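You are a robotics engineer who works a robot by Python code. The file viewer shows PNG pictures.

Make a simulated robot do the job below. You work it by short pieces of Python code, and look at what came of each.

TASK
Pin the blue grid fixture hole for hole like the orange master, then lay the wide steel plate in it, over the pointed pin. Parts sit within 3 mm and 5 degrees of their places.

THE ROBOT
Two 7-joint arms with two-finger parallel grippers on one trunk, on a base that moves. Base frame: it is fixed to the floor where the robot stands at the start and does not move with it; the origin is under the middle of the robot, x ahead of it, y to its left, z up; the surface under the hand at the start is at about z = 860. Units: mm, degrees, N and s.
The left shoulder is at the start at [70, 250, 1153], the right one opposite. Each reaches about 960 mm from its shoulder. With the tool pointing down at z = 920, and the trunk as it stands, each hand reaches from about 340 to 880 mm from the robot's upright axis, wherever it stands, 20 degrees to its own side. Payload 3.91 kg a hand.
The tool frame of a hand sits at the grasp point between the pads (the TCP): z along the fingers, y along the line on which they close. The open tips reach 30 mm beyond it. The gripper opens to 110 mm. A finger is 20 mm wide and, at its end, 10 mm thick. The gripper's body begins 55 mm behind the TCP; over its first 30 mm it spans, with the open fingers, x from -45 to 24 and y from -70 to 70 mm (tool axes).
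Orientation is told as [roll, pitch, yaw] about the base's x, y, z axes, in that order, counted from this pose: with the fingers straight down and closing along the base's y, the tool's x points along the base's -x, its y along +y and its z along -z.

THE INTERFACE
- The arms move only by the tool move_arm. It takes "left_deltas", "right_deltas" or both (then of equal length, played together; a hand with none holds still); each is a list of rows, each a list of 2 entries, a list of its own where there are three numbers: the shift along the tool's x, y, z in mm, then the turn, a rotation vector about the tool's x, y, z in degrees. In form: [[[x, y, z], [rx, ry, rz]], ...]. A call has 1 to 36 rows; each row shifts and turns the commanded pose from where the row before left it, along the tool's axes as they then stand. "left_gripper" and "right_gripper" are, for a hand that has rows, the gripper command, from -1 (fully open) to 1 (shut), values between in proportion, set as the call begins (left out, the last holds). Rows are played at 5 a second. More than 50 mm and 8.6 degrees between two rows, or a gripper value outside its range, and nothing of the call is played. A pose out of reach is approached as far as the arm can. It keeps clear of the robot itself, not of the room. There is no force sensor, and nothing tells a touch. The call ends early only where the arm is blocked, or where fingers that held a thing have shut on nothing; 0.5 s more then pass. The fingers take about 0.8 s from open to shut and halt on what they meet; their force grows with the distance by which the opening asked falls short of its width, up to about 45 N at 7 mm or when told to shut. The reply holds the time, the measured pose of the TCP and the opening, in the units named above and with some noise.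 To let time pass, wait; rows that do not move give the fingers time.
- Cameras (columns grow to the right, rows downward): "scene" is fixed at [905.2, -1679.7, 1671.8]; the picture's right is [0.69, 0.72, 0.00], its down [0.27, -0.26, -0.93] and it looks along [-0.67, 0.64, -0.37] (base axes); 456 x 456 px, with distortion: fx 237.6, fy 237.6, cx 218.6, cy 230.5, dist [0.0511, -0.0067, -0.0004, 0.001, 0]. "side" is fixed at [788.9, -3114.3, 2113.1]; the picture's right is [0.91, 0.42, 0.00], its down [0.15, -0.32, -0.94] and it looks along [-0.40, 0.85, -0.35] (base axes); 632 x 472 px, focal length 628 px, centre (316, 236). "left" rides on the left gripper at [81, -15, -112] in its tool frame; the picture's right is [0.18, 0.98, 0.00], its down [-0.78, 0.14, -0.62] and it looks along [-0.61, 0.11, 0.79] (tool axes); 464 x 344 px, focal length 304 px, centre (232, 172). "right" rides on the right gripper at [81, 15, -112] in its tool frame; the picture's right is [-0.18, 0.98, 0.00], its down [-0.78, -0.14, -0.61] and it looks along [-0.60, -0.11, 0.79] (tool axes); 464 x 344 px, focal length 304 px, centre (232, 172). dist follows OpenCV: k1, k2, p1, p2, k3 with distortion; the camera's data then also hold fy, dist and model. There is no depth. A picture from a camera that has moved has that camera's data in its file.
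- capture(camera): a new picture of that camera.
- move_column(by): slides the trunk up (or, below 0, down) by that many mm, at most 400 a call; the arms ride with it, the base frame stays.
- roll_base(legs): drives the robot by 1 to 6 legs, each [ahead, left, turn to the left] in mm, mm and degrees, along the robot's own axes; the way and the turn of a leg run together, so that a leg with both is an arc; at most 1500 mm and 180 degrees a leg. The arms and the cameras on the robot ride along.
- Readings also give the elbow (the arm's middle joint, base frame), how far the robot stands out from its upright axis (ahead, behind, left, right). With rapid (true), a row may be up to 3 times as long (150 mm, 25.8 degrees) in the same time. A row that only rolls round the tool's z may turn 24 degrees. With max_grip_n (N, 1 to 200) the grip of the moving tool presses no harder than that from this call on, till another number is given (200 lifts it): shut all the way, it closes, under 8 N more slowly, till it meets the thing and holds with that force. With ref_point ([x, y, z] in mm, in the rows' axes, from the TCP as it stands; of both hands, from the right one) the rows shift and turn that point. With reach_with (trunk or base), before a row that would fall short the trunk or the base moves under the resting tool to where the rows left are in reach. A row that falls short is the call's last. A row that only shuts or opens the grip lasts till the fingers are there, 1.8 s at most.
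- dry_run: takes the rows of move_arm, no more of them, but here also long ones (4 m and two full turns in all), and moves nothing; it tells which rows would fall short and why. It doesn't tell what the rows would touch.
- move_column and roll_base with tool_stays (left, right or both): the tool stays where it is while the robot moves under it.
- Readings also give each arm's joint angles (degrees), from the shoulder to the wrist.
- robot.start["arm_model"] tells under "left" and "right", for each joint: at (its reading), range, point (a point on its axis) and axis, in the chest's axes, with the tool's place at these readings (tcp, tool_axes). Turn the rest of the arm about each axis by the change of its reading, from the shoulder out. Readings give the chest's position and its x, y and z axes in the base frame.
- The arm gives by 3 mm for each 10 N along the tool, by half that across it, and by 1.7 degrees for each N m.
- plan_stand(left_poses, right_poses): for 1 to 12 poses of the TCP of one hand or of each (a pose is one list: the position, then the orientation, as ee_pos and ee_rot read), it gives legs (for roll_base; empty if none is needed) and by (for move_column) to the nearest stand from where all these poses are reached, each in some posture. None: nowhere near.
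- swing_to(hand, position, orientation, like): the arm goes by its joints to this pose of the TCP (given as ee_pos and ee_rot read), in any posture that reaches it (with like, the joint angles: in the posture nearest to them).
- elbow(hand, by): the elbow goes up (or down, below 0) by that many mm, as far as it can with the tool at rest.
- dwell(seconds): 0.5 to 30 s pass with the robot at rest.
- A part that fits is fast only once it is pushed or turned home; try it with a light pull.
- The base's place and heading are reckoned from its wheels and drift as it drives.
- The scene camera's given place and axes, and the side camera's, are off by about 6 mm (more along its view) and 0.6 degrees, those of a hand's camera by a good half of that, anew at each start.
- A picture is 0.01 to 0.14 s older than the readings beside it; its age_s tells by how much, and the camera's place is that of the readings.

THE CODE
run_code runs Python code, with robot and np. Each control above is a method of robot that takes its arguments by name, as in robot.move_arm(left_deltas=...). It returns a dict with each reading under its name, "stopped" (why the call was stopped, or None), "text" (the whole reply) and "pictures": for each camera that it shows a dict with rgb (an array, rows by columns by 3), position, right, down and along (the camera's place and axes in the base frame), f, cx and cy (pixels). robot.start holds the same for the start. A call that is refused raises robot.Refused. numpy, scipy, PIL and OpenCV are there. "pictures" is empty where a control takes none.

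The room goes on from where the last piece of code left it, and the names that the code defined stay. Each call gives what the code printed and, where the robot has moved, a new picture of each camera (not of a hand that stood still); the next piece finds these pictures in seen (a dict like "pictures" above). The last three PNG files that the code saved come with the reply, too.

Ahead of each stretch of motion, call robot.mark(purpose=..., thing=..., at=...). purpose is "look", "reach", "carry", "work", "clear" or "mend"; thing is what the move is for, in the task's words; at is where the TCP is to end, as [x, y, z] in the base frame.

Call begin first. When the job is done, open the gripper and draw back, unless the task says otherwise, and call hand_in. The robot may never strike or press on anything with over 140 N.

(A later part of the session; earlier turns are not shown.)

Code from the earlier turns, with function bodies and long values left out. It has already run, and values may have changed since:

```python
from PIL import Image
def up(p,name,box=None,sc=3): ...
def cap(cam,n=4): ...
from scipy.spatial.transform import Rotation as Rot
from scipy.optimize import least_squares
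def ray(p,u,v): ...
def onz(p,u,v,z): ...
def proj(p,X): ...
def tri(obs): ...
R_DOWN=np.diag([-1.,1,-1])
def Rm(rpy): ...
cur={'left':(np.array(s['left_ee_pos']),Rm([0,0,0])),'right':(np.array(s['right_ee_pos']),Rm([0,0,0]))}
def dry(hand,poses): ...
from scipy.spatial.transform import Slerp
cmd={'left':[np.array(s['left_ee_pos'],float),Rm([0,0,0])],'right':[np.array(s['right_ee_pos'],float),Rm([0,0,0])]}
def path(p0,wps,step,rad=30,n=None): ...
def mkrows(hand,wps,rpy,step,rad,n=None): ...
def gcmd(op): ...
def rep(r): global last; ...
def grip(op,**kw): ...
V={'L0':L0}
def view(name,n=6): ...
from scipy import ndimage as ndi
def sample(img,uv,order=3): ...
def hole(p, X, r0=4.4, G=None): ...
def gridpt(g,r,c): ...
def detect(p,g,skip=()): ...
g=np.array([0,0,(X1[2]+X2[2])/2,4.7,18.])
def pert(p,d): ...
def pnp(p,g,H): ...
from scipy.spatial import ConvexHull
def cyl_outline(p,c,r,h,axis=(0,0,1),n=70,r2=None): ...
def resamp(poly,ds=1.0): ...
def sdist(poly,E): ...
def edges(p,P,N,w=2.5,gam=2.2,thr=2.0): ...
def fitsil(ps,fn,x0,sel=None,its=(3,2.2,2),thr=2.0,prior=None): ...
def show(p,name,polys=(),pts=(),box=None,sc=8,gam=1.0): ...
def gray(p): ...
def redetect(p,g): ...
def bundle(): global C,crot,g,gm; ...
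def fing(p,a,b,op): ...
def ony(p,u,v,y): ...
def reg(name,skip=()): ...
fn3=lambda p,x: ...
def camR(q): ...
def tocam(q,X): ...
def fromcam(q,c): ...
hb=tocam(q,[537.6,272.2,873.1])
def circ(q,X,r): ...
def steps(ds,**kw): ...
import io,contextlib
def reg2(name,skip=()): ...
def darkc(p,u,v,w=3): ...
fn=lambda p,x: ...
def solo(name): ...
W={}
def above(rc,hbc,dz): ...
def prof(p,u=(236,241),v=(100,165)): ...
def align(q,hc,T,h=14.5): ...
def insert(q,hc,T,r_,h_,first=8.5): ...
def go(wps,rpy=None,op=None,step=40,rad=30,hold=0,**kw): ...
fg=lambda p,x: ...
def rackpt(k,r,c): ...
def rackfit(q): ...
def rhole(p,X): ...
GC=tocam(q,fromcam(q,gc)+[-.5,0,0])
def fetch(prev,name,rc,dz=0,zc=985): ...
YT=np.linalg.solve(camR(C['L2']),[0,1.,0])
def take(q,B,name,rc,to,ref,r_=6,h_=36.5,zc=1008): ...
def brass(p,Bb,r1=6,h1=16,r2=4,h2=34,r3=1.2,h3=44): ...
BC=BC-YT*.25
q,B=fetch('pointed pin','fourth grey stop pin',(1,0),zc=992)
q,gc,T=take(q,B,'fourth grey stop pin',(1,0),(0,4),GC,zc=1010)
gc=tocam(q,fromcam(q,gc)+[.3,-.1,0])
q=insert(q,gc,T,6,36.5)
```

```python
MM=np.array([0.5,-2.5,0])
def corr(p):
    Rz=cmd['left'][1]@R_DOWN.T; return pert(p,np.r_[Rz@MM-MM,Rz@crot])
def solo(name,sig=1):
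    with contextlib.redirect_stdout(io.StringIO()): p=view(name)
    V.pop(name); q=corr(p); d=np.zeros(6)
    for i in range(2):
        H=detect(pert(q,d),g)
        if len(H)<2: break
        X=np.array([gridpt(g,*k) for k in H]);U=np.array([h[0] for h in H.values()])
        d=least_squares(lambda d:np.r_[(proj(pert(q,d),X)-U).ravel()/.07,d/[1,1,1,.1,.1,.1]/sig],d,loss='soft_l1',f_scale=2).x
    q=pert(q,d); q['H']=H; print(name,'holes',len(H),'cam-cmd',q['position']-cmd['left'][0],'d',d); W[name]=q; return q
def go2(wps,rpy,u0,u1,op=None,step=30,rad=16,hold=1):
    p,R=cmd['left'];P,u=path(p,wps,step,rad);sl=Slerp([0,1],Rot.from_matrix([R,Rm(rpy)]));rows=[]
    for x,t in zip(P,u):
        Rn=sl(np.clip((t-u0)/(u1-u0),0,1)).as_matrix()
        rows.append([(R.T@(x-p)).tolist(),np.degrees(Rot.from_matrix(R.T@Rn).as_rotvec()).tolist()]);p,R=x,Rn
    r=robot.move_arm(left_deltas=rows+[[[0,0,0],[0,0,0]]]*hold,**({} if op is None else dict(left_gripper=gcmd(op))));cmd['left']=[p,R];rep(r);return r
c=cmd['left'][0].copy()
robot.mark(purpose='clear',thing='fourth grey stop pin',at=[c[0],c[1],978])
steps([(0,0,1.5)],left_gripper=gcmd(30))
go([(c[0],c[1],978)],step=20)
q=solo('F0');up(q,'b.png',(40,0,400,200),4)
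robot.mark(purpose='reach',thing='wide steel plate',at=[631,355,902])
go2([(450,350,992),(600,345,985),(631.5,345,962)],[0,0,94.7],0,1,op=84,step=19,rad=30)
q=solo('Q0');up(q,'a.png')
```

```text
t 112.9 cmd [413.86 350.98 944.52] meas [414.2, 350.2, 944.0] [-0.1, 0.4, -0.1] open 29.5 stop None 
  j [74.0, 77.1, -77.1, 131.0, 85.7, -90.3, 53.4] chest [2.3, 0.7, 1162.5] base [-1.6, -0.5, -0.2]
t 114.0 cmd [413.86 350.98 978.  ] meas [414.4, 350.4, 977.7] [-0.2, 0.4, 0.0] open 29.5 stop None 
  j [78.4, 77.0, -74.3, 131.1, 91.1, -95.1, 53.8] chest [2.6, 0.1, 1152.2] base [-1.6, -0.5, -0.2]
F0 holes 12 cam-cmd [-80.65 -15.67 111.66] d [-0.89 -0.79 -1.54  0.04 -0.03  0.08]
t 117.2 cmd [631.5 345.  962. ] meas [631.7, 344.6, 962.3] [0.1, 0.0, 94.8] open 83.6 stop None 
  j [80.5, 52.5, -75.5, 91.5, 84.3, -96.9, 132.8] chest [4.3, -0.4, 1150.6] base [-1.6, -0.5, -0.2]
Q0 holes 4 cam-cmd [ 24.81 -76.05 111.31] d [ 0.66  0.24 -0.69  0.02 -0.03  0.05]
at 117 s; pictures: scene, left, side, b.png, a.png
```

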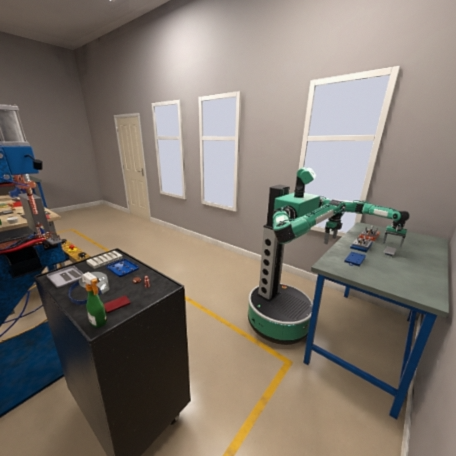

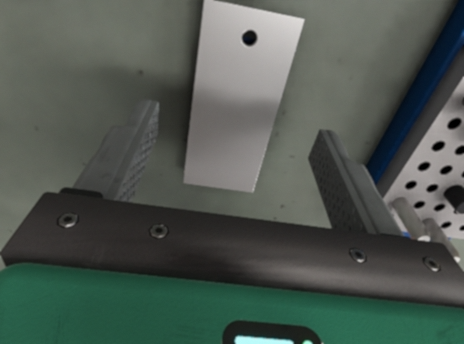

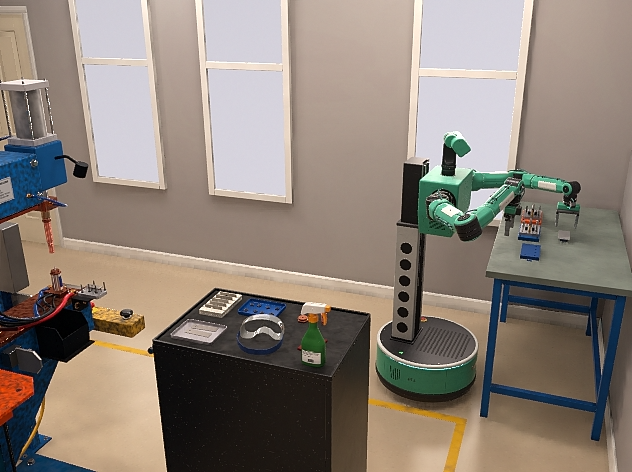

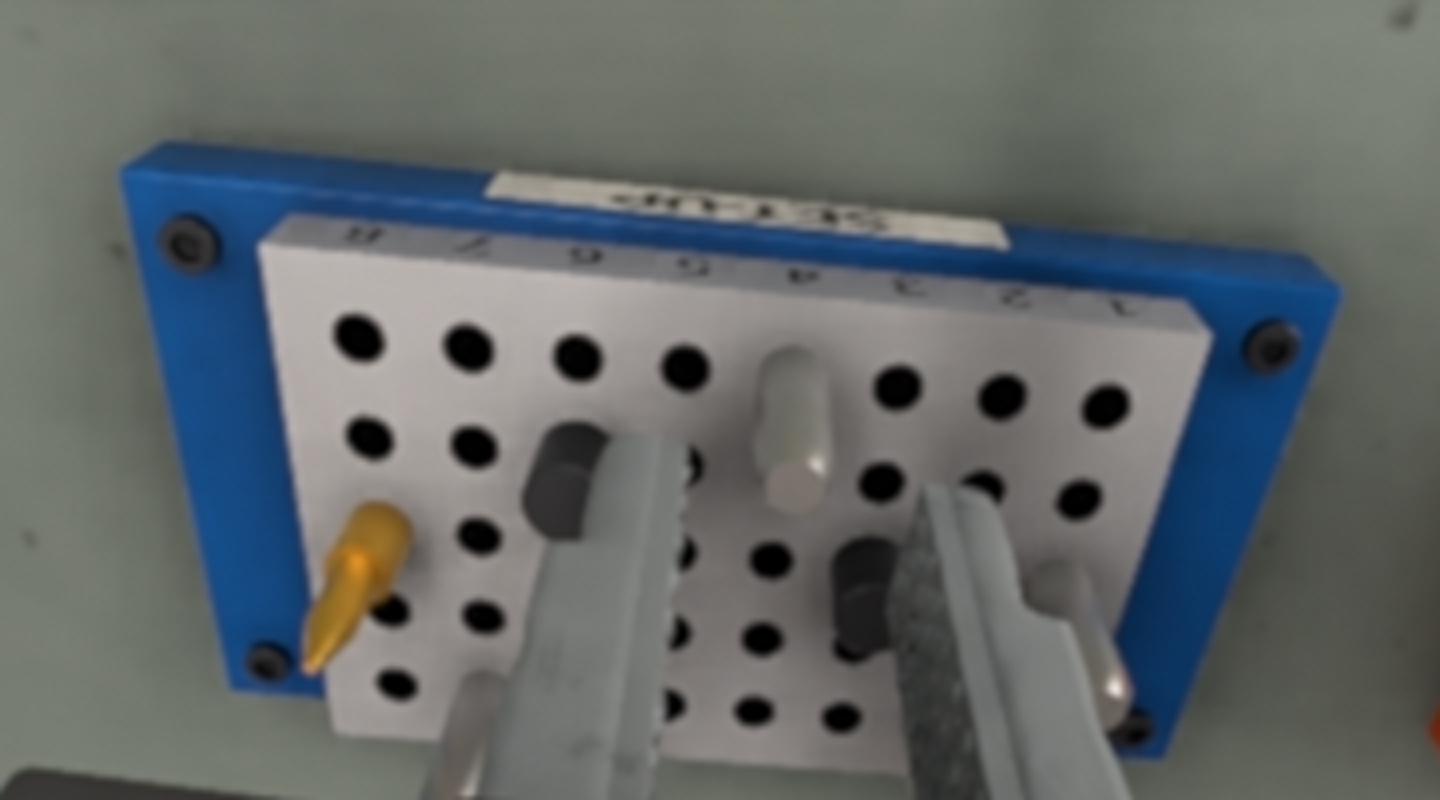

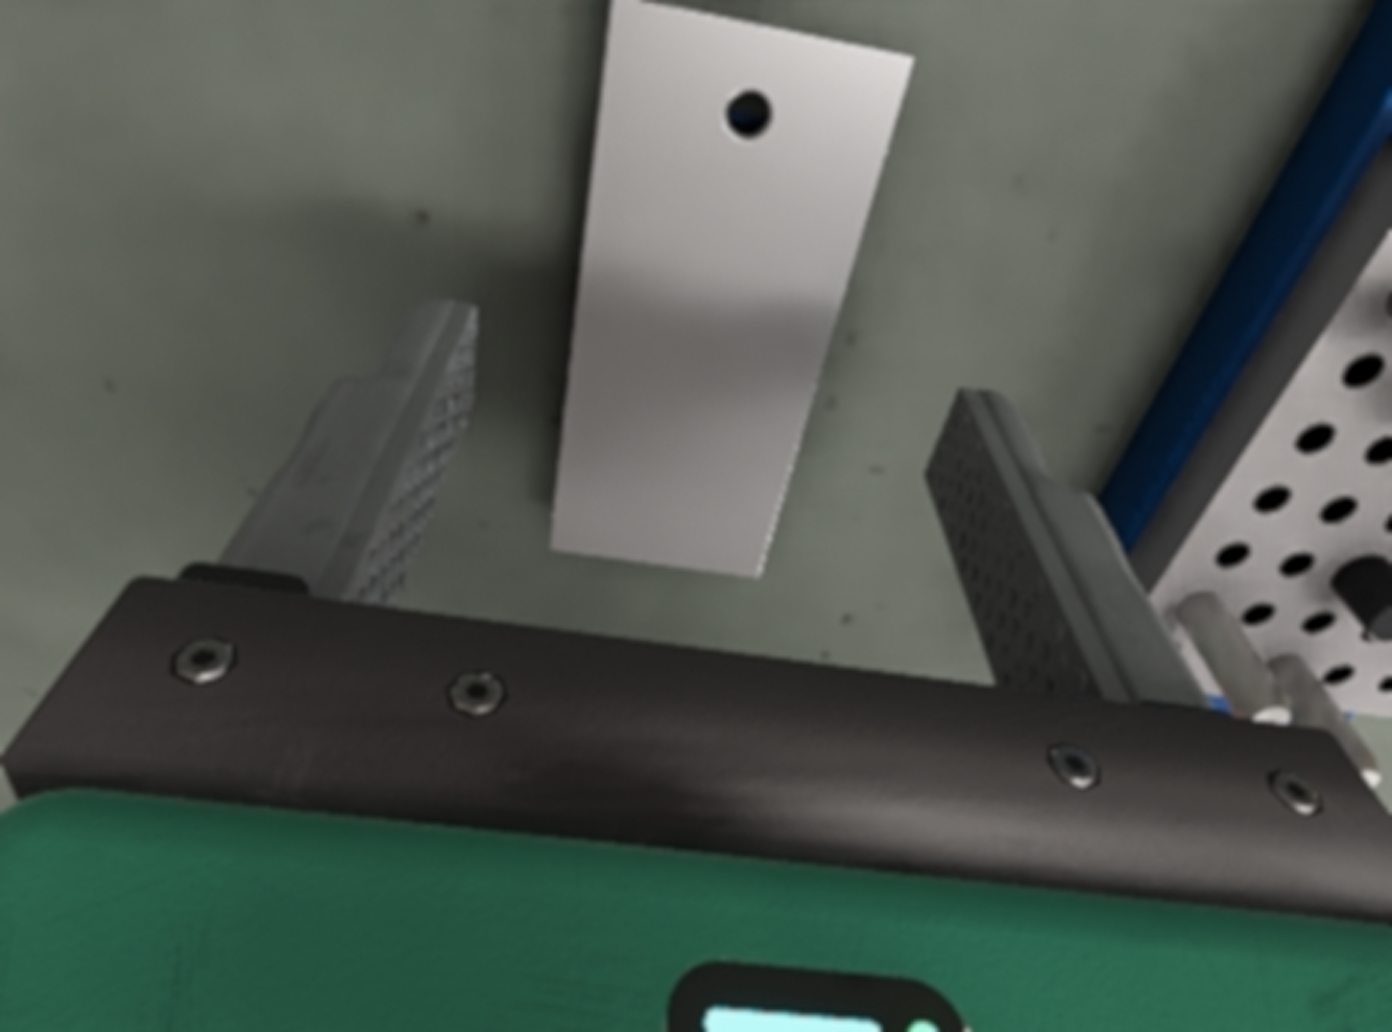

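```python
Q0=q
print(tri([(Q0,748/3-.5,114/3-.5),(C['L2'],230+188/7-.5,170+314/7-.5)]))
print(tri([(Q0,552/3-.5,548/3-.5),(C['L0'],1094/6-.5,1137/6-.5)]))
def platepts(x,z):  # x: hole x,y, yaw, width, back, front
    a=np.radians(x[2]);U=np.array([np.cos(a),np.sin(a),0]);Vv=np.array([-np.sin(a),np.cos(a),0]);H=np.array([x[0],x[1],z])
    return np.array([H+U*s_*x[3]/2+Vv*t for s_,t in [(-1,-x[4]),(1,-x[4]),(1,x[5]),(-1,x[5])]])
hull=lambda P:P[ConvexHull(P).vertices]
for z in [880,881.5,883]:
    h=hole(Q0,onz(Q0,249,37.5,z));H=onz(Q0,*h[0],z)
    f=lambda p,x:hull(proj(p,platepts([x[0],H[1],*x[1:]],z)))
    x,Es,e=fitsil([Q0],f,[H[0],4.7,58,15,120],sel=lambda p,P,N:P[:,1]>4,its=(5,3,2));print(z,H,h[1:],x,e)
show(Q0,'a.png',[f(Q0,x)],Es,sc=5);
```

```text
(array([633.9 , 311.53, 881.45]), [np.float64(0.10695061336762644), np.float64(0.10695061336765493)])
(array([652.94, 432.84, 881.07]), [np.float64(0.4892659060549625), np.float64(0.48926590605512943)])
880 [633.42 312.05 880.  ] (np.float64(4.575989010485257), np.float64(0.09683523697789673)) [633.61   4.72  58.54  15.9  119.72] 0.10295843608861333
881.5 [633.6  311.72 881.5 ] (np.float64(4.54068948231855), np.float64(0.0960071037996306)) [633.79   4.72  58.08  15.77 118.79] 0.10193179956857534
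883 [633.78 311.39 883.  ] (np.float64(4.5054528660619555), np.float64(0.09511306966009428)) [633.97   4.72  57.63  15.65 117.86] 0.10275782938398947
at 117 s; pictures: a.png
```

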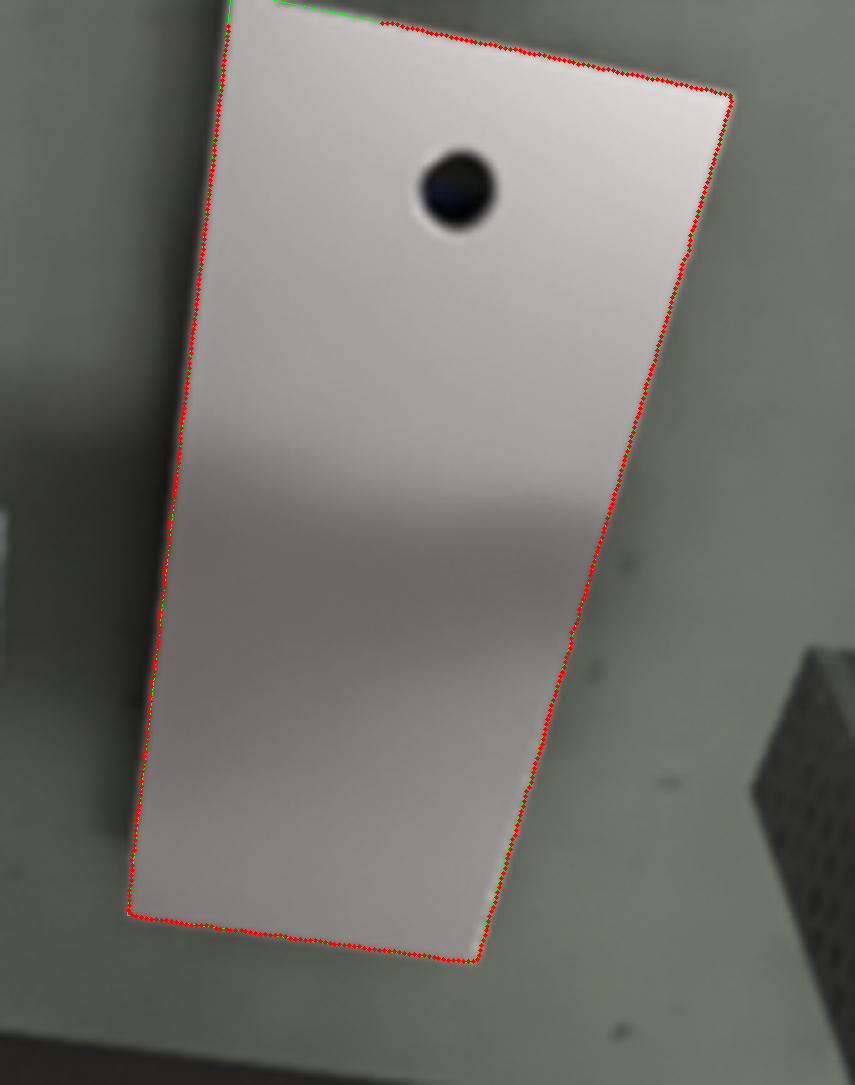

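```python
TIPC=tocam(C['L1'],C['L1']['position']+[80.3,17.4,-141.4]);print((TIPC-hb)@YT);TIPC=TIPC-YT*((TIPC-BC)@YT)
a=np.radians(4.72);U=np.array([np.cos(a),np.sin(a),0]);Vv=np.array([-np.sin(a),np.cos(a),0])
G0=np.array([633.75,311.7,873])+46*Vv
tgt=cmd['left'][0]+G0-fromcam(Q0,TIPC);print(tgt)
robot.mark(purpose='reach',thing='wide steel plate',at=tgt.tolist())
go([tgt+[0,0,25],tgt],step=16,rad=12,op=76,hold=1)
q=solo('Q1')
def platefit(q,x0,z0,its=(5,3,2),ylim=(4,88)):
    f=lambda p,x:hull(proj(p,platepts([x[0],x[1],x[2],58.08,15.2,118.8],x[3])))
    x=np.array([*x0,z0])
    for i in range(2):
        fh=lambda p,y:hull(circ(p,[y[0],y[1],x[3]],y[2])[:-1])
        y,Eh,eh=fitsil([q],fh,[x[0],x[1],4.54],its=(5,3,2));hp=proj(q,[y[0],y[1],x[3]])
        x,Es,e=fitsil([q],f,x,sel=lambda p,P,N:(P[:,1]>ylim[0])&((P[:,1]<ylim[1])|((P[:,1]>165)&(P[:,1]<195))),its=its,prior=lambda x:np.repeat((proj(q,[x[0],x[1],x[3]])-hp)*[.3,1],8))
    print('plate',x,e,'hole',y,eh);return x,Es+Eh,[f(q,x),circ(q,[x[0],x[1],x[3]],4.5)]
x,Es,pl=platefit(q,[633.75,311.7,4.72],881.5)
e=np.array([x[0],x[1],x[3]])-fromcam(q,TIPC);print('across',e@U,'along',e@Vv,'z',e[2])
show(q,'a.png',pl,Es,box=(120,0,360,230),sc=4);
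```

```text
0.10641250648249663
[629.77 355.12 903.06]
t 118.8 cmd [629.77 355.12 903.06] meas [629.2, 356.6, 902.9] [0.2, 0.0, 94.7] open 75.5 stop None 
  j [75.0, 53.4, -76.5, 90.9, 81.1, -91.4, 131.1] chest [4.2, -0.3, 1150.6] base [-1.6, -0.5, -0.2]
Q1 holes 0 cam-cmd [ 24.88 -75.02 110.14] d [0. 0. 0. 0. 0. 0.]
plate [633.96 311.01   4.61 881.05] 0.10081114077325282 hole [633.76 311.56   4.77] 0.10616261841369123
across 0.11602248243656502 along -47.88138628393248 z 9.132208045931975
at 119 s; pictures: scene, left, side, a.png
```

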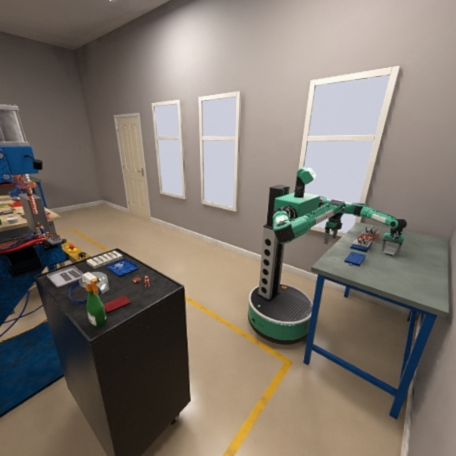

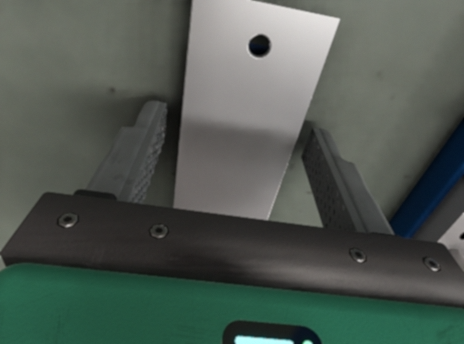

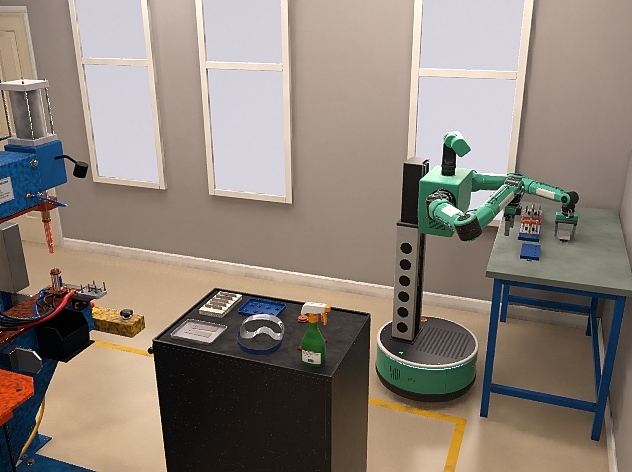

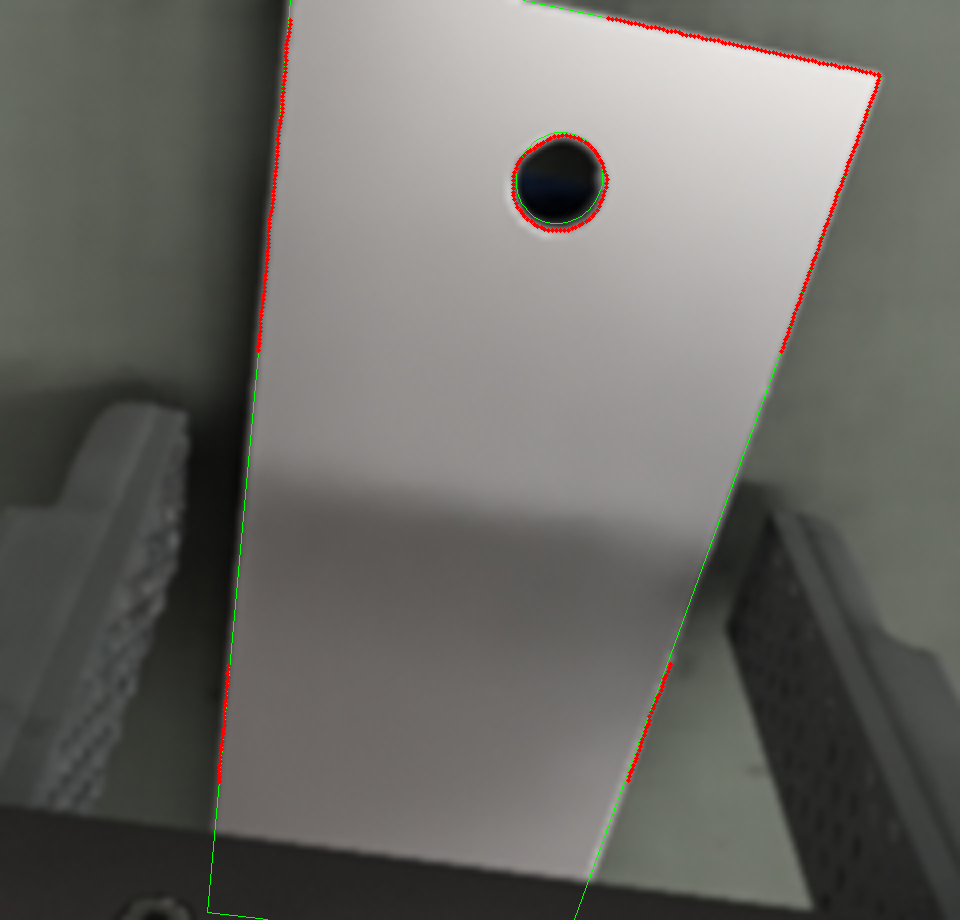

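```python
def platefit(q,x0,z0,its=(5,3,2),ylim=(4,88)):
    f=lambda p,x:hull(proj(p,platepts([x[0],x[1],x[2],58.08,15.75,118.8],x[3])))
    x=np.array([*x0,z0])
    x,Es,e=fitsil([q],f,x,sel=lambda p,P,N:(P[:,1]>ylim[0])&((P[:,1]<ylim[1])|((P[:,1]>175)&(P[:,1]<198))),its=its)
    fh=lambda p,y:hull(circ(p,[y[0],y[1],x[3]],y[2])[:-1])
    y,Eh,eh=fitsil([q],fh,[x[0],x[1],4.6],its=(3,2))
    print('plate',x,e,'hole',y,eh);return x,Es+Eh,[f(q,x),circ(q,[x[0],x[1],x[3]],4.5)]
r=grip(0,max_grip_n=45);assert 53<r['left_opening']<60
q=solo('Q2');x,Es,pl=platefit(q,[633.75,311.7,4.72],881.5)
ph=tocam(q,[x[0],x[1],x[3]]);pc=[tocam(q,P) for P in platepts([x[0],x[1],x[2],58.08,15.75,118.8],x[3])]
a_=show(q,None,pl,Es,box=(150,0,350,230),sc=3)
T=gridpt(g,2,0)
tgt=cmd['left'][0]+T+[0,0,50]-fromcam(q,ph);print(tgt)
assert abs(x[3]-881.5)<2.5
robot.mark(purpose='carry',thing='wide steel plate',at=(tgt-[0,0,29]).tolist())
c=cmd['left'][0]
go([(c[0],c[1],988),(tgt[0],tgt[1],988),tgt],step=22,rad=28,hold=2)
q=solo('Q3',1.5);Hh=fromcam(q,ph);print(Hh-T)
PC=np.array([fromcam(q,P) for P in pc]);d=PC[3]-PC[0];print('yaw',np.degrees(np.arctan2(-d[0],d[1])),PC[:,2])
b_=show(q,None,[proj(q,PC),circ(q,Hh,4.6)]+brass(q,T,h2=33,h3=42.5)[3:],box=(150,0,350,230),sc=3)
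Image.fromarray(np.hstack([a_,b_])).save('a.png')
```

```text
t 119.9 cmd [629.77 355.12 903.06] meas [629.7, 356.6, 903.0] [0.2, 0.0, 94.8] open 57.7 stop None 
  j [74.9, 53.4, -76.5, 90.8, 81.1, -91.4, 131.0] chest [4.1, -0.3, 1150.6] base [-1.6, -0.5, -0.2]
Q2 holes 0 cam-cmd [ 25.38 -75.02 110.24] d [0. 0. 0. 0. 0. 0.]
plate [634.   311.49   4.55 881.03] 0.10273517648863972 hole [633.85 311.5    4.75] 0.0992773253491066
[451.71 329.09 966.59]
t 123.6 cmd [451.71 329.09 966.59] meas [450.7, 330.0, 965.4] [0.2, 0.1, 94.8] open 57.7 stop None 
  j [77.7, 70.1, -74.2, 126.0, 89.2, -95.9, 150.1] chest [4.0, 0.4, 1146.0] base [-1.6, -0.5, -0.2]
Q3 holes 0 cam-cmd [ 22.94 -77.29 111.11] d [0. 0. 0. 0. 0. 0.]
[-2.47 -2.46 50.84]
yaw 4.605023902312615 [945.42 945.41 945.24 945.25]
at 124 s; pictures: scene, left, side, a.png
```

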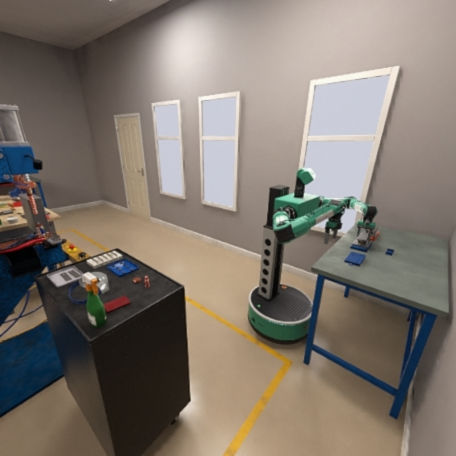

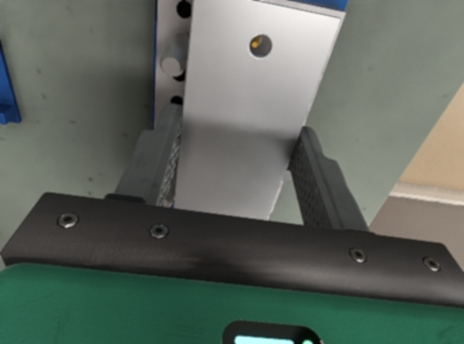

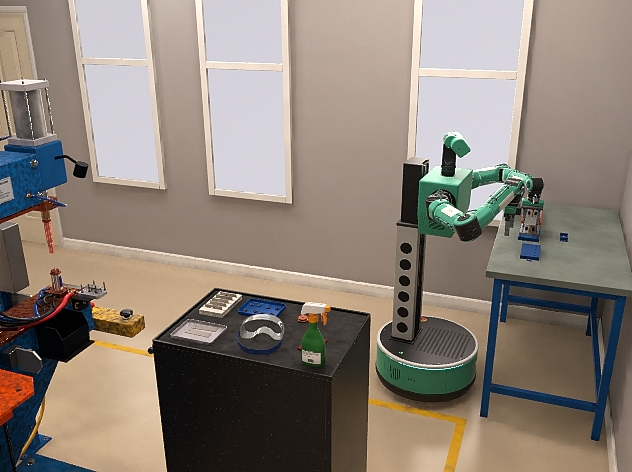

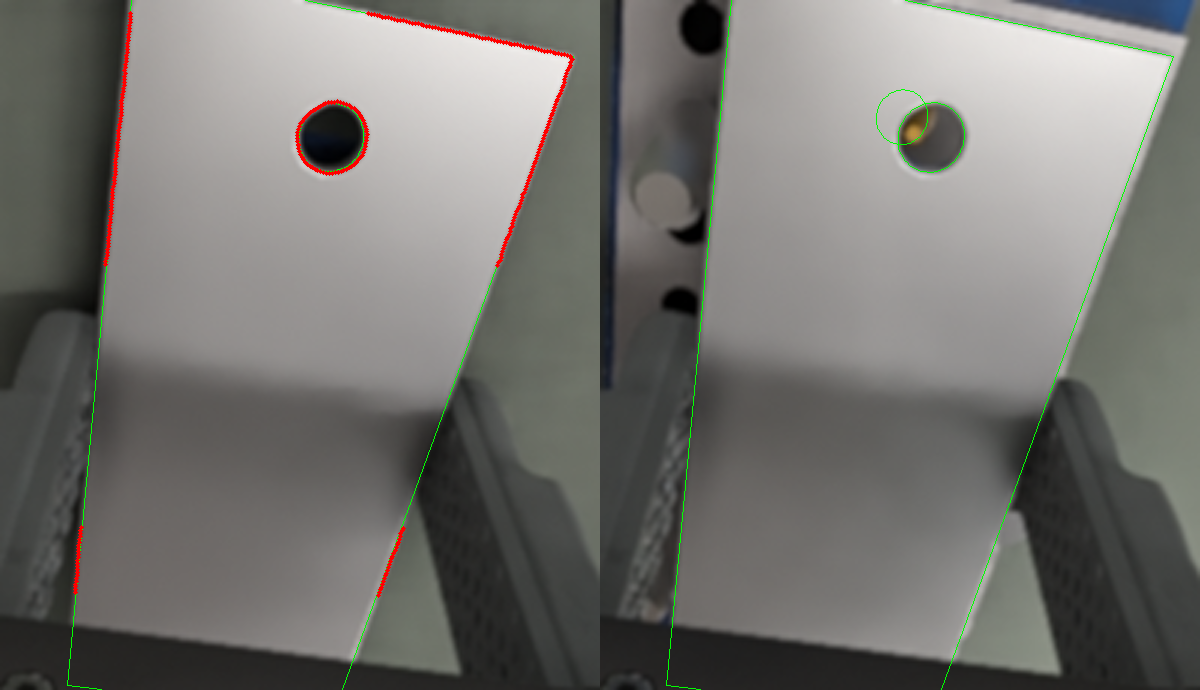

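```python
def tippx(q,uv,w=3):
    u,v=int(round(uv[0])),int(round(uv[1]));A=q['rgb'][v-w:v+w+1,u-w:u+w+1].astype(float);S=A[...,0]-A[...,2];Wt=np.clip(S-.7*S.max(),0,None)
    yy,xx=np.mgrid[v-w:v+w+1,u-w:u+w+1];return np.array([(Wt*xx).sum(),(Wt*yy).sum()])/Wt.sum()
uv=tippx(q,(254,44));tp=onz(q,*uv,g[2]+42.5);print(uv,tp,'tip-T',tp-T,'tip-hole',tp-Hh)
fh=lambda p,y:hull(circ(p,[y[0],y[1],g[2]+38],y[2])[:-1])
y,Eh,eh=fitsil([q],fh,[*onz(q,171.5,66.5,g[2]+38)[:2],4.3],its=(3,2));print('G3',y,y[:2]-gridpt(g,4,1)[:2])
fh2=lambda p,y:hull(circ(p,[y[0],y[1],g[2]],4.45)[:-1])
y2,E2,eh=fitsil([q],fh2,onz(q,184,8.5,g[2])[:2],sel=lambda p,P,N:(P[:,1]>3)&(P[:,0]<188),its=(3,2));print('h40',y2-gridpt(g,4,0)[:2])
y3,E3,eh=fitsil([q],fh2,gridpt(g,4,3)[:2]+y2-gridpt(g,4,0)[:2],sel=lambda p,P,N:(P[:,1]<101)&(P[:,0]<181),its=(3,2));print('h43',y3-gridpt(g,4,3)[:2])
F0=W['F0'];print('tip from F0',onz(F0,40+313/4-.5,667/4-.5,g[2]+42.5)-T)
show(q,'a.png',[fh(q,y),fh2(q,y2),fh2(q,y3)],[uv,Eh[0],E2[0],E3[0]],box=(145,0,300,115),sc=8);
```

```text
[254.14  43.88] [454.83 284.96 937.05] tip-T [-1.12 -0.5  42.5 ] tip-hole [ 1.35  1.96 -8.34]
G3 [489.56 306.16   4.45] [-0.76 -0.21]
h40 [-1.04 -0.6 ]
h43 [-1.01 -0.81]
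tip from F0 [ 0.14  0.26 42.5 ]
at 124 s; pictures: a.png
```

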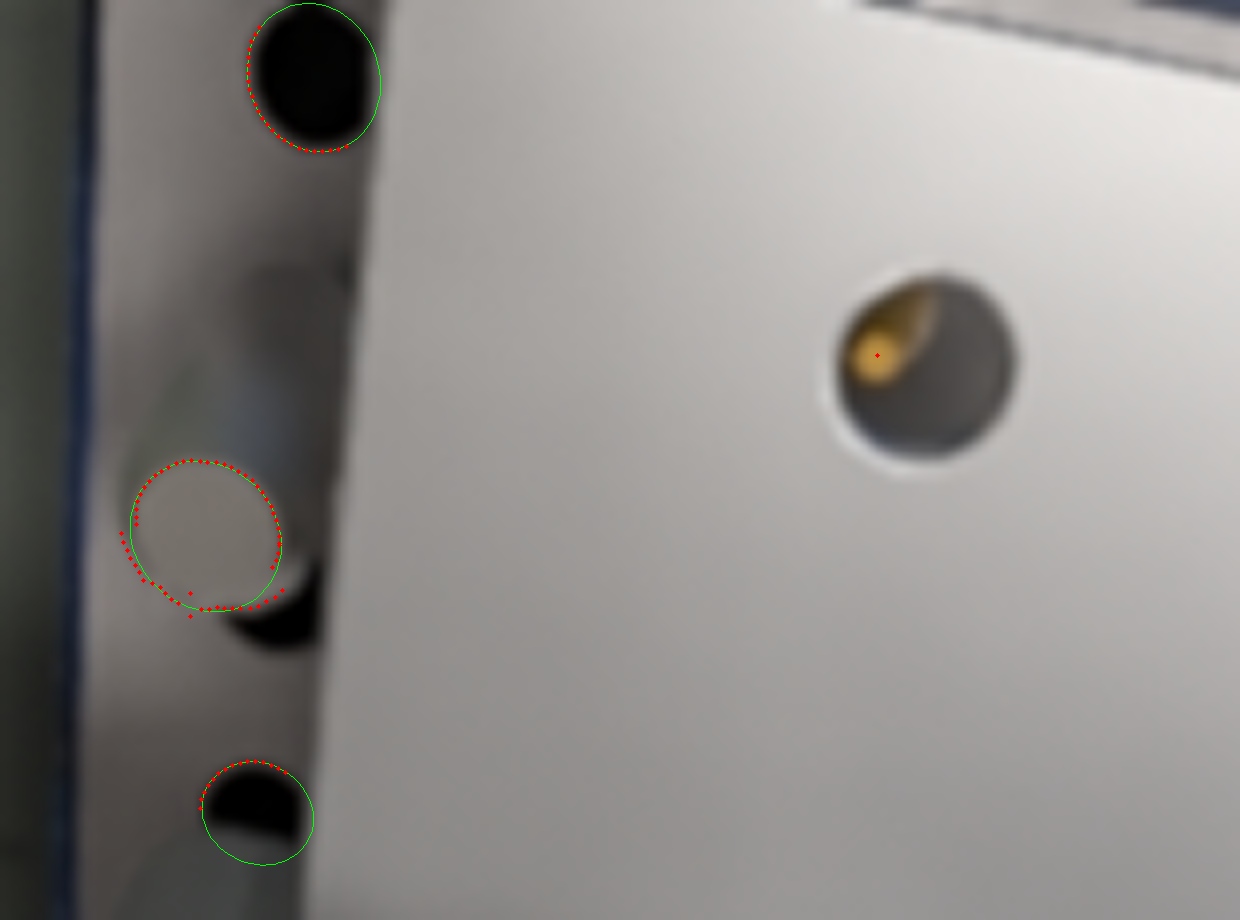

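```python
steps([(1.0,1.5,-3.5),(0,0,-3),(0,0,-1.8)])
q=solo('Q4');Hh=fromcam(q,ph);z0=(q['position']-cmd['left'][0])[2]
def tipfind(q):
    A=q['rgb'][30:80,245:280].astype(float);S=ndi.gaussian_filter(A[...,0]-A[...,2],1);v,u=np.unravel_index(S.argmax(),S.shape);return tippx(q,(u+245,v+30))
uv=tipfind(q);tp=onz(q,*uv,g[2]+42.5);print(uv,'tip-T',tp-T,'tip-hole',tp-Hh)
show(q,'a.png',[circ(q,Hh,4.6)],[uv],box=(145,0,350,220),sc=5);
```

```text
t 124.5 cmd [452.71 330.59 958.29] meas [451.5, 329.1, 957.3] [0.1, 0.0, 94.7] open 57.7 stop None 
  j [77.0, 70.2, -74.5, 125.8, 88.4, -95.1, 149.7] chest [4.0, 0.3, 1146.0] base [-1.6, -0.5, -0.2]
Q4 holes 0 cam-cmd [ 23.54 -77.39 111.51] d [0. 0. 0. 0. 0. 0.]
[258.21  46.21] tip-T [-0.26 -0.24 42.5 ] tip-hole [ 0.53  0.55 -0.49]
at 125 s; pictures: scene, left, side, a.png
```

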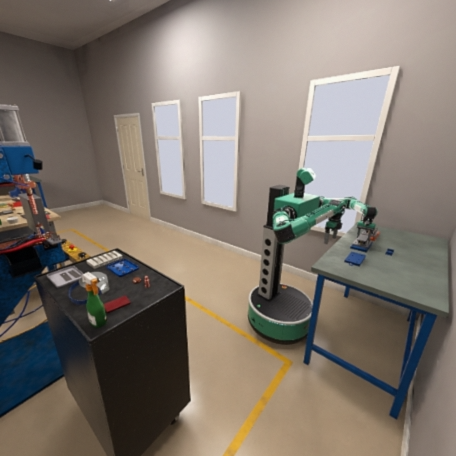

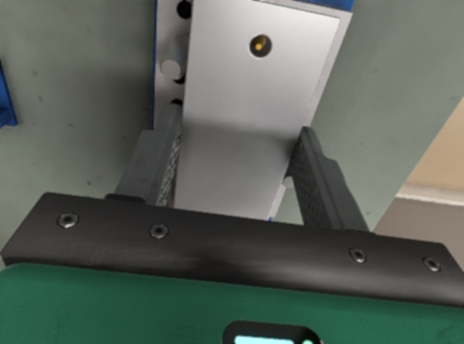

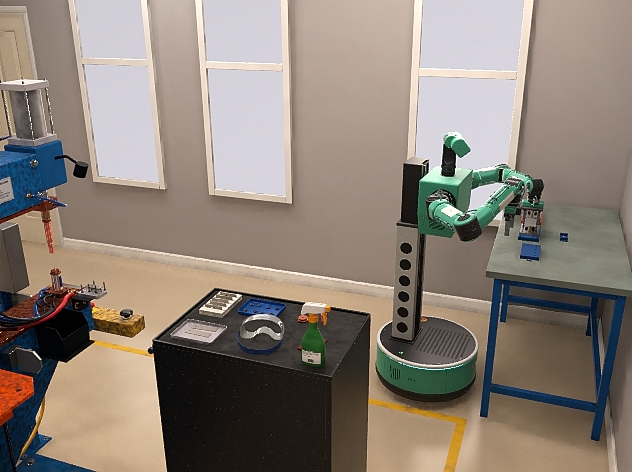

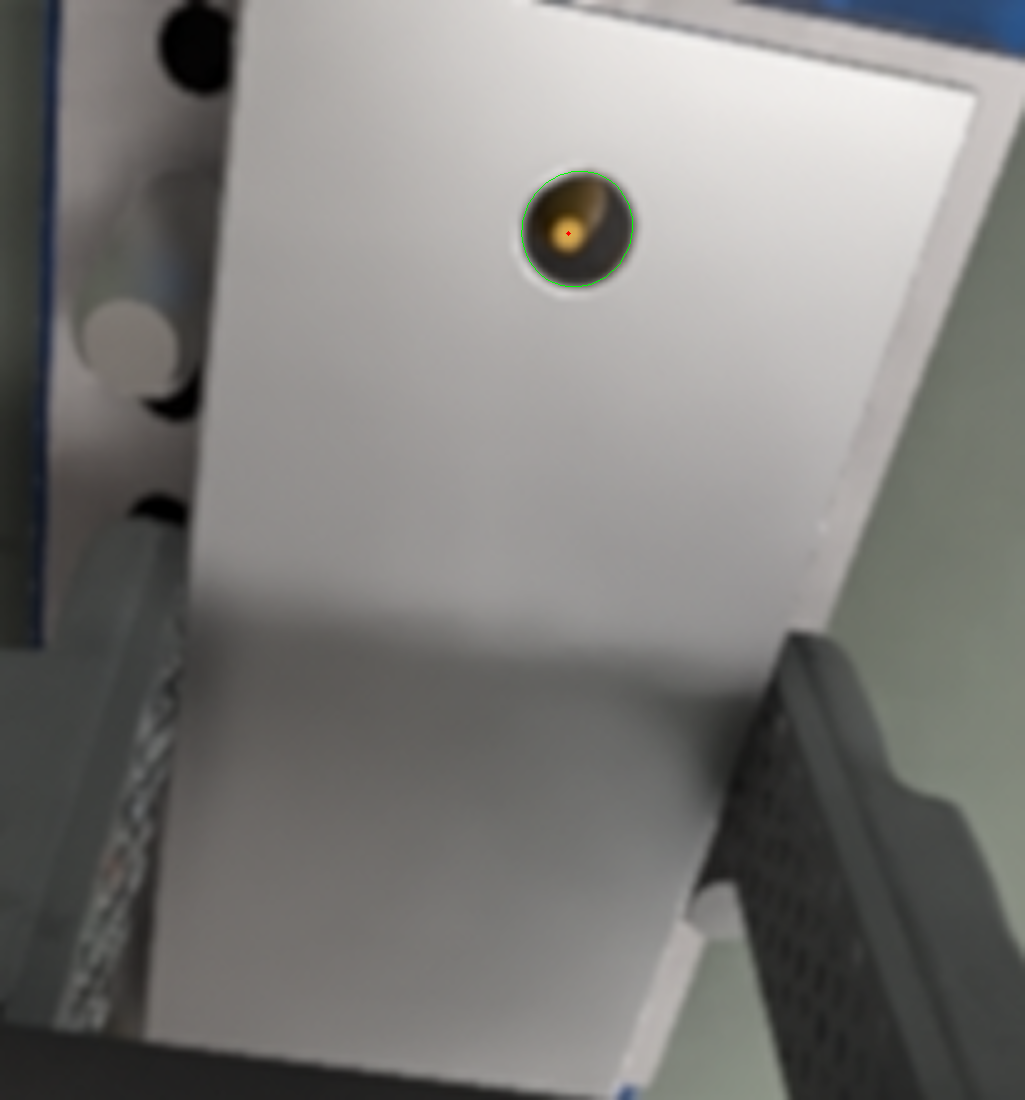

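```python
steps([(.4,.3,-2.5),(0,0,-3),(0,0,-3),(0,0,-3)])
q=solo('Q5');Hh=fromcam(q,ph);print('give',(q['position']-cmd['left'][0])[2]-z0,'top',Hh[2]-g[2])
uv=tipfind(q);tp=onz(q,*uv,g[2]+42.5);print(uv,'tip-T',tp-T,'tip-hole',tp-Hh)
show(q,'a.png',[circ(q,Hh,4.6),proj(q,np.array([fromcam(q,P) for P in pc]))],[uv],box=(145,0,350,220),sc=5);
```

```text
t 125.6 cmd [453.11 330.89 946.79] meas [451.0, 329.0, 947.1] [0.2, 0.0, 94.7] open 57.7 stop None 
  j [75.8, 70.1, -75.1, 125.7, 87.0, -94.0, 149.6] chest [4.0, 0.4, 1146.0] base [-1.6, -0.5, -0.2]
Q5 holes 0 cam-cmd [ 24.64 -77.69 111.41] d [0. 0. 0. 0. 0. 0.]
give -0.09999999999990905 top 31.33248303565665
[260.86  53.86] tip-T [ 1.21 -0.8  42.5 ] tip-hole [ 0.47  0.2  11.17]
at 126 s; pictures: scene, left, side, a.png
```

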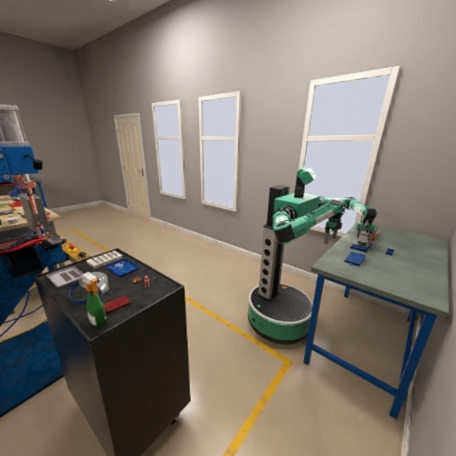

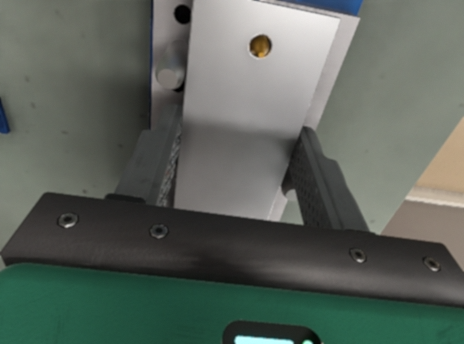

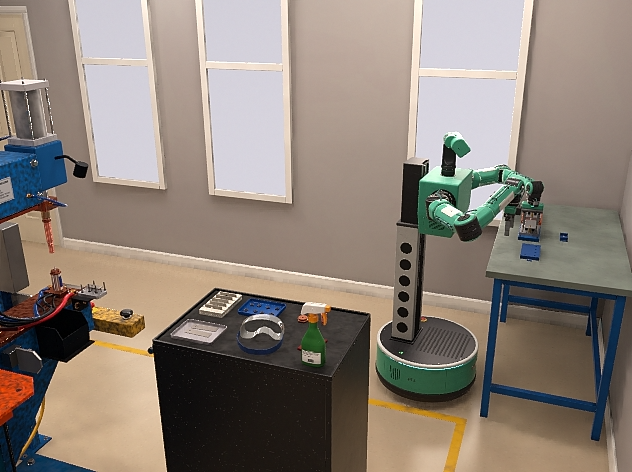

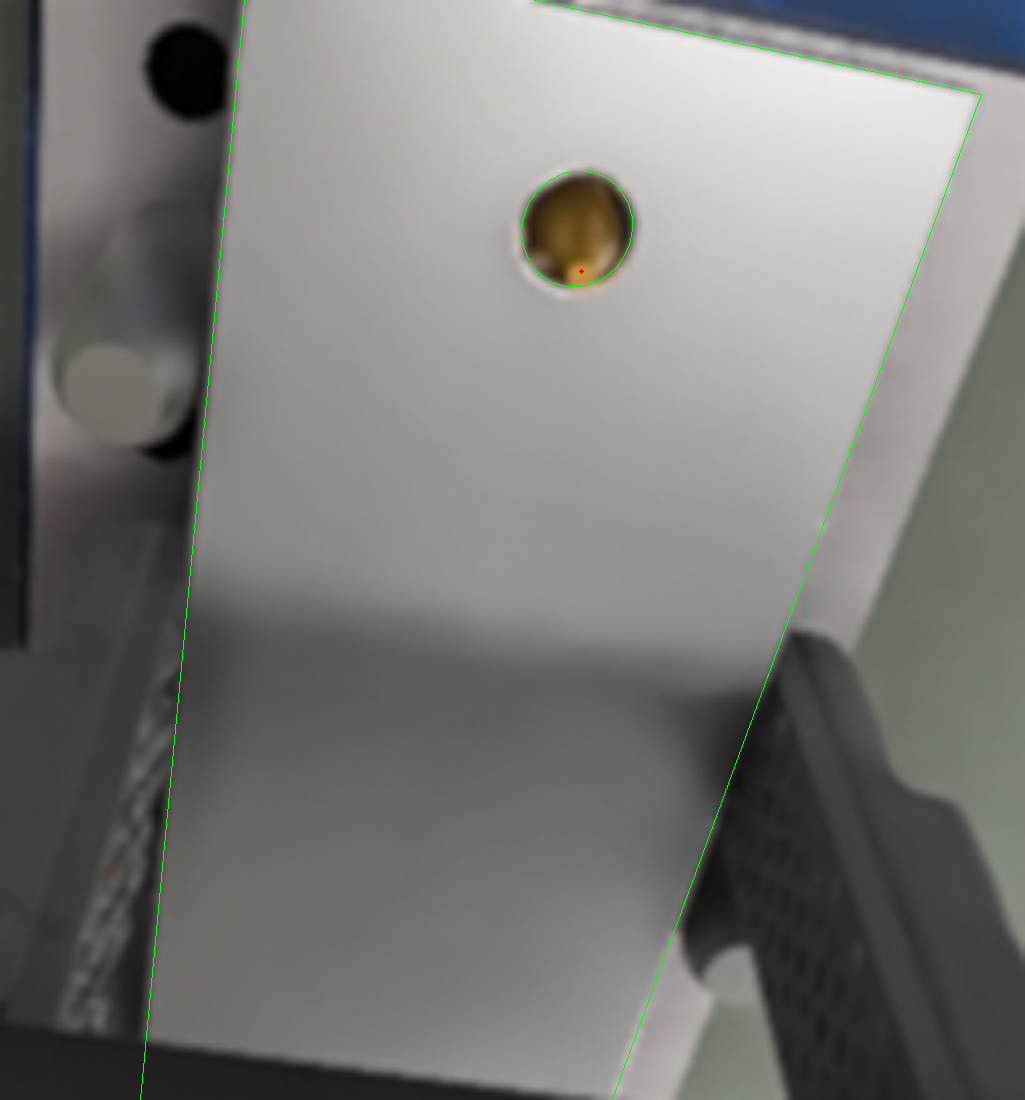

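```python
steps([(.2,0,-4),(0,0,-4),(0,0,-2.6),(0,0,-1.8)])
q=solo('Q6');Hh=fromcam(q,ph);print('give',(q['position']-cmd['left'][0])[2]-z0,'top',Hh[2]-g[2])
uv=tipfind(q);tp=onz(q,*uv,g[2]+42.5);print(uv,'tip-T',tp-T,'tip-hole',tp-Hh)
show(q,'a.png',[circ(q,Hh,4.6),proj(q,np.array([fromcam(q,P) for P in pc]))],[uv],box=(145,0,350,220),sc=5);
```

```text
t 126.6 cmd [453.31 330.89 934.39] meas [454.0, 330.4, 936.4] [0.1, 0.0, 94.8] open 57.7 stop None 
  j [74.6, 70.1, -75.7, 125.4, 85.7, -92.8, 149.3] chest [3.8, 0.4, 1146.1] base [-1.6, -0.5, -0.2]
Q6 holes 0 cam-cmd [ 23.94 -77.79 111.61] d [0. 0. 0. 0. 0. 0.]
give 0.10000000000002274 top 19.18511953361758
[265.94  51.98] tip-T [ 1.4  -4.82 42.5 ] tip-hole [ 1.   -4.08 23.31]
at 127 s; pictures: scene, left, side, a.png
```

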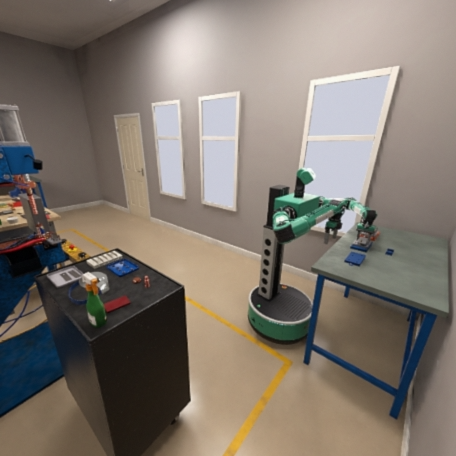

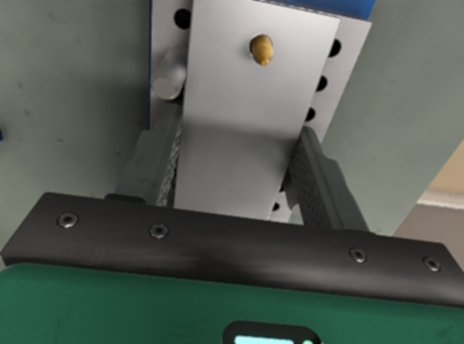

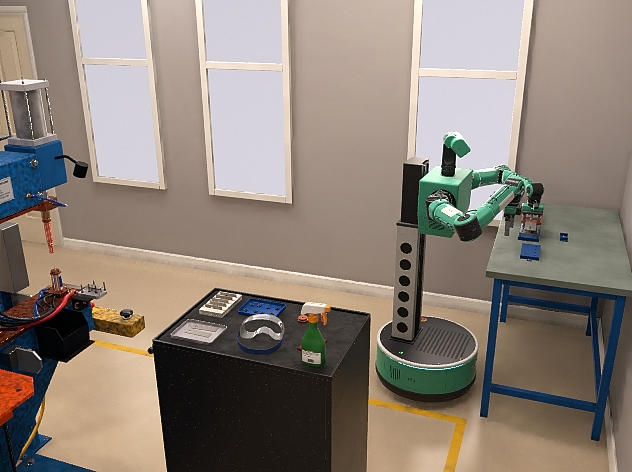

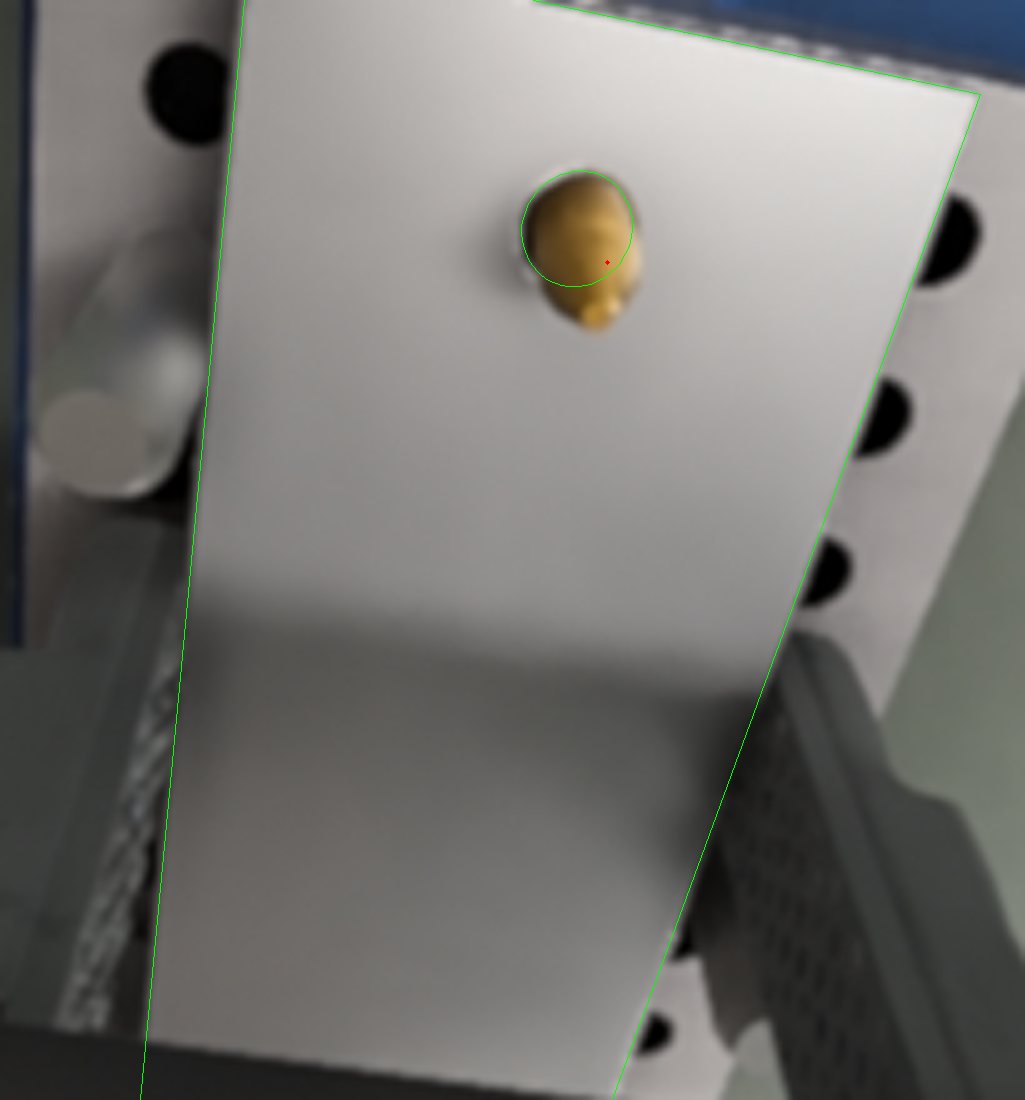

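```python
def partreg(q,spec):
    d=np.zeros(6)
    for w in (4,2.5,2):
        qq=pert(q,d);Es={}
        for rc,side in spec.items():
            P,N=resamp(hull(circ(qq,gridpt(g,*rc),4.45)[:-1]),.7)
            m=sdist(hull(proj(qq,np.array([fromcam(qq,P_) for P_ in pc]))),P)>3; m&=P[:,1]>3
            if side: m&=side(P,N)
            Es[rc]=edges(qq,P[m],N[m],w) if m.any() else np.zeros((0,2))
        d=least_squares(lambda d:np.concatenate([sdist(hull(circ(pert(q,d),gridpt(g,*rc),4.45)[:-1]),E)/.2 for rc,E in Es.items() if len(E)]+[d/[1.5,1.5,2,.1,.1,.1]]),d,loss='soft_l1').x
    qq=pert(q,d);print(d,[len(E) for E in Es.values()],'plate hole - T',fromcam(qq,ph)-T);return qq
q6=partreg(q,{(4,0):None,(0,1):None,(0,2):None,(0,0):None,(0,7):None})
for k,uv in [('Q4',(258.21,46.21)),('Q5',(260.86,53.86)),('Q6',(145+595/5-.5,315/5-.5))]:
    p=W[k];Hh=fromcam(p,ph);d=ray(p,*uv);t=((Hh-p['position'])@Vv+.3)/(d@Vv);print(k,'tip above plate',(p['position']+t*d-Hh))
```

```text
[1.11 0.5  1.31 0.15 0.06 0.06] [64, 34, 30, 39, 7] plate hole - T [ 1.34  0.08 20.6 ]
Q4 tip above plate [0.66 0.36 0.32]
Q5 tip above plate [ 0.38  0.33 10.64]
Q6 tip above plate [ 0.18  0.32 20.7 ]
at 127 s; pictures: none, as the robot has not moved
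```

```python
c=cmd['left'][0].copy()
robot.mark(purpose='clear',thing='wide steel plate',at=[c[0],c[1]-15,1040])
steps([(0,0,1)],left_gripper=gcmd(76))
go([(c[0],c[1],990),(c[0],c[1]-15,1040)],step=20,rad=15,op=100,hold=1)
q=solo('Z0',2)
up(q,'a.png',(130,0,350,180),6)
up(cap('side',8),'b.png',(490,190,590,280),10)
```

```text
t 127.4 cmd [453.31 330.89 935.39] meas [453.9, 329.8, 936.4] [0.1, 0.0, 94.8] open 75.9 stop None 
  j [74.6, 69.9, -75.6, 125.3, 85.7, -92.9, 149.3] chest [3.8, 0.3, 1146.0] base [-1.6, -0.5, -0.2]
t 129.4 cmd [ 453.31  315.89 1040.  ] meas [453.9, 315.4, 1040.4] [0.2, 0.0, 94.8] open 99.8 stop None 
  j [84.2, 66.6, -69.0, 124.4, 97.2, -104.2, 153.1] chest [2.9, 0.0, 1150.5] base [-1.6, -0.5, -0.2]
Z0 holes 2 cam-cmd [ 25.15 -75.98 112.44] d [ 0.2   1.41 -0.06  0.04 -0.01  0.  ]
at 129 s; pictures: scene, left, side, a.png, b.png
```

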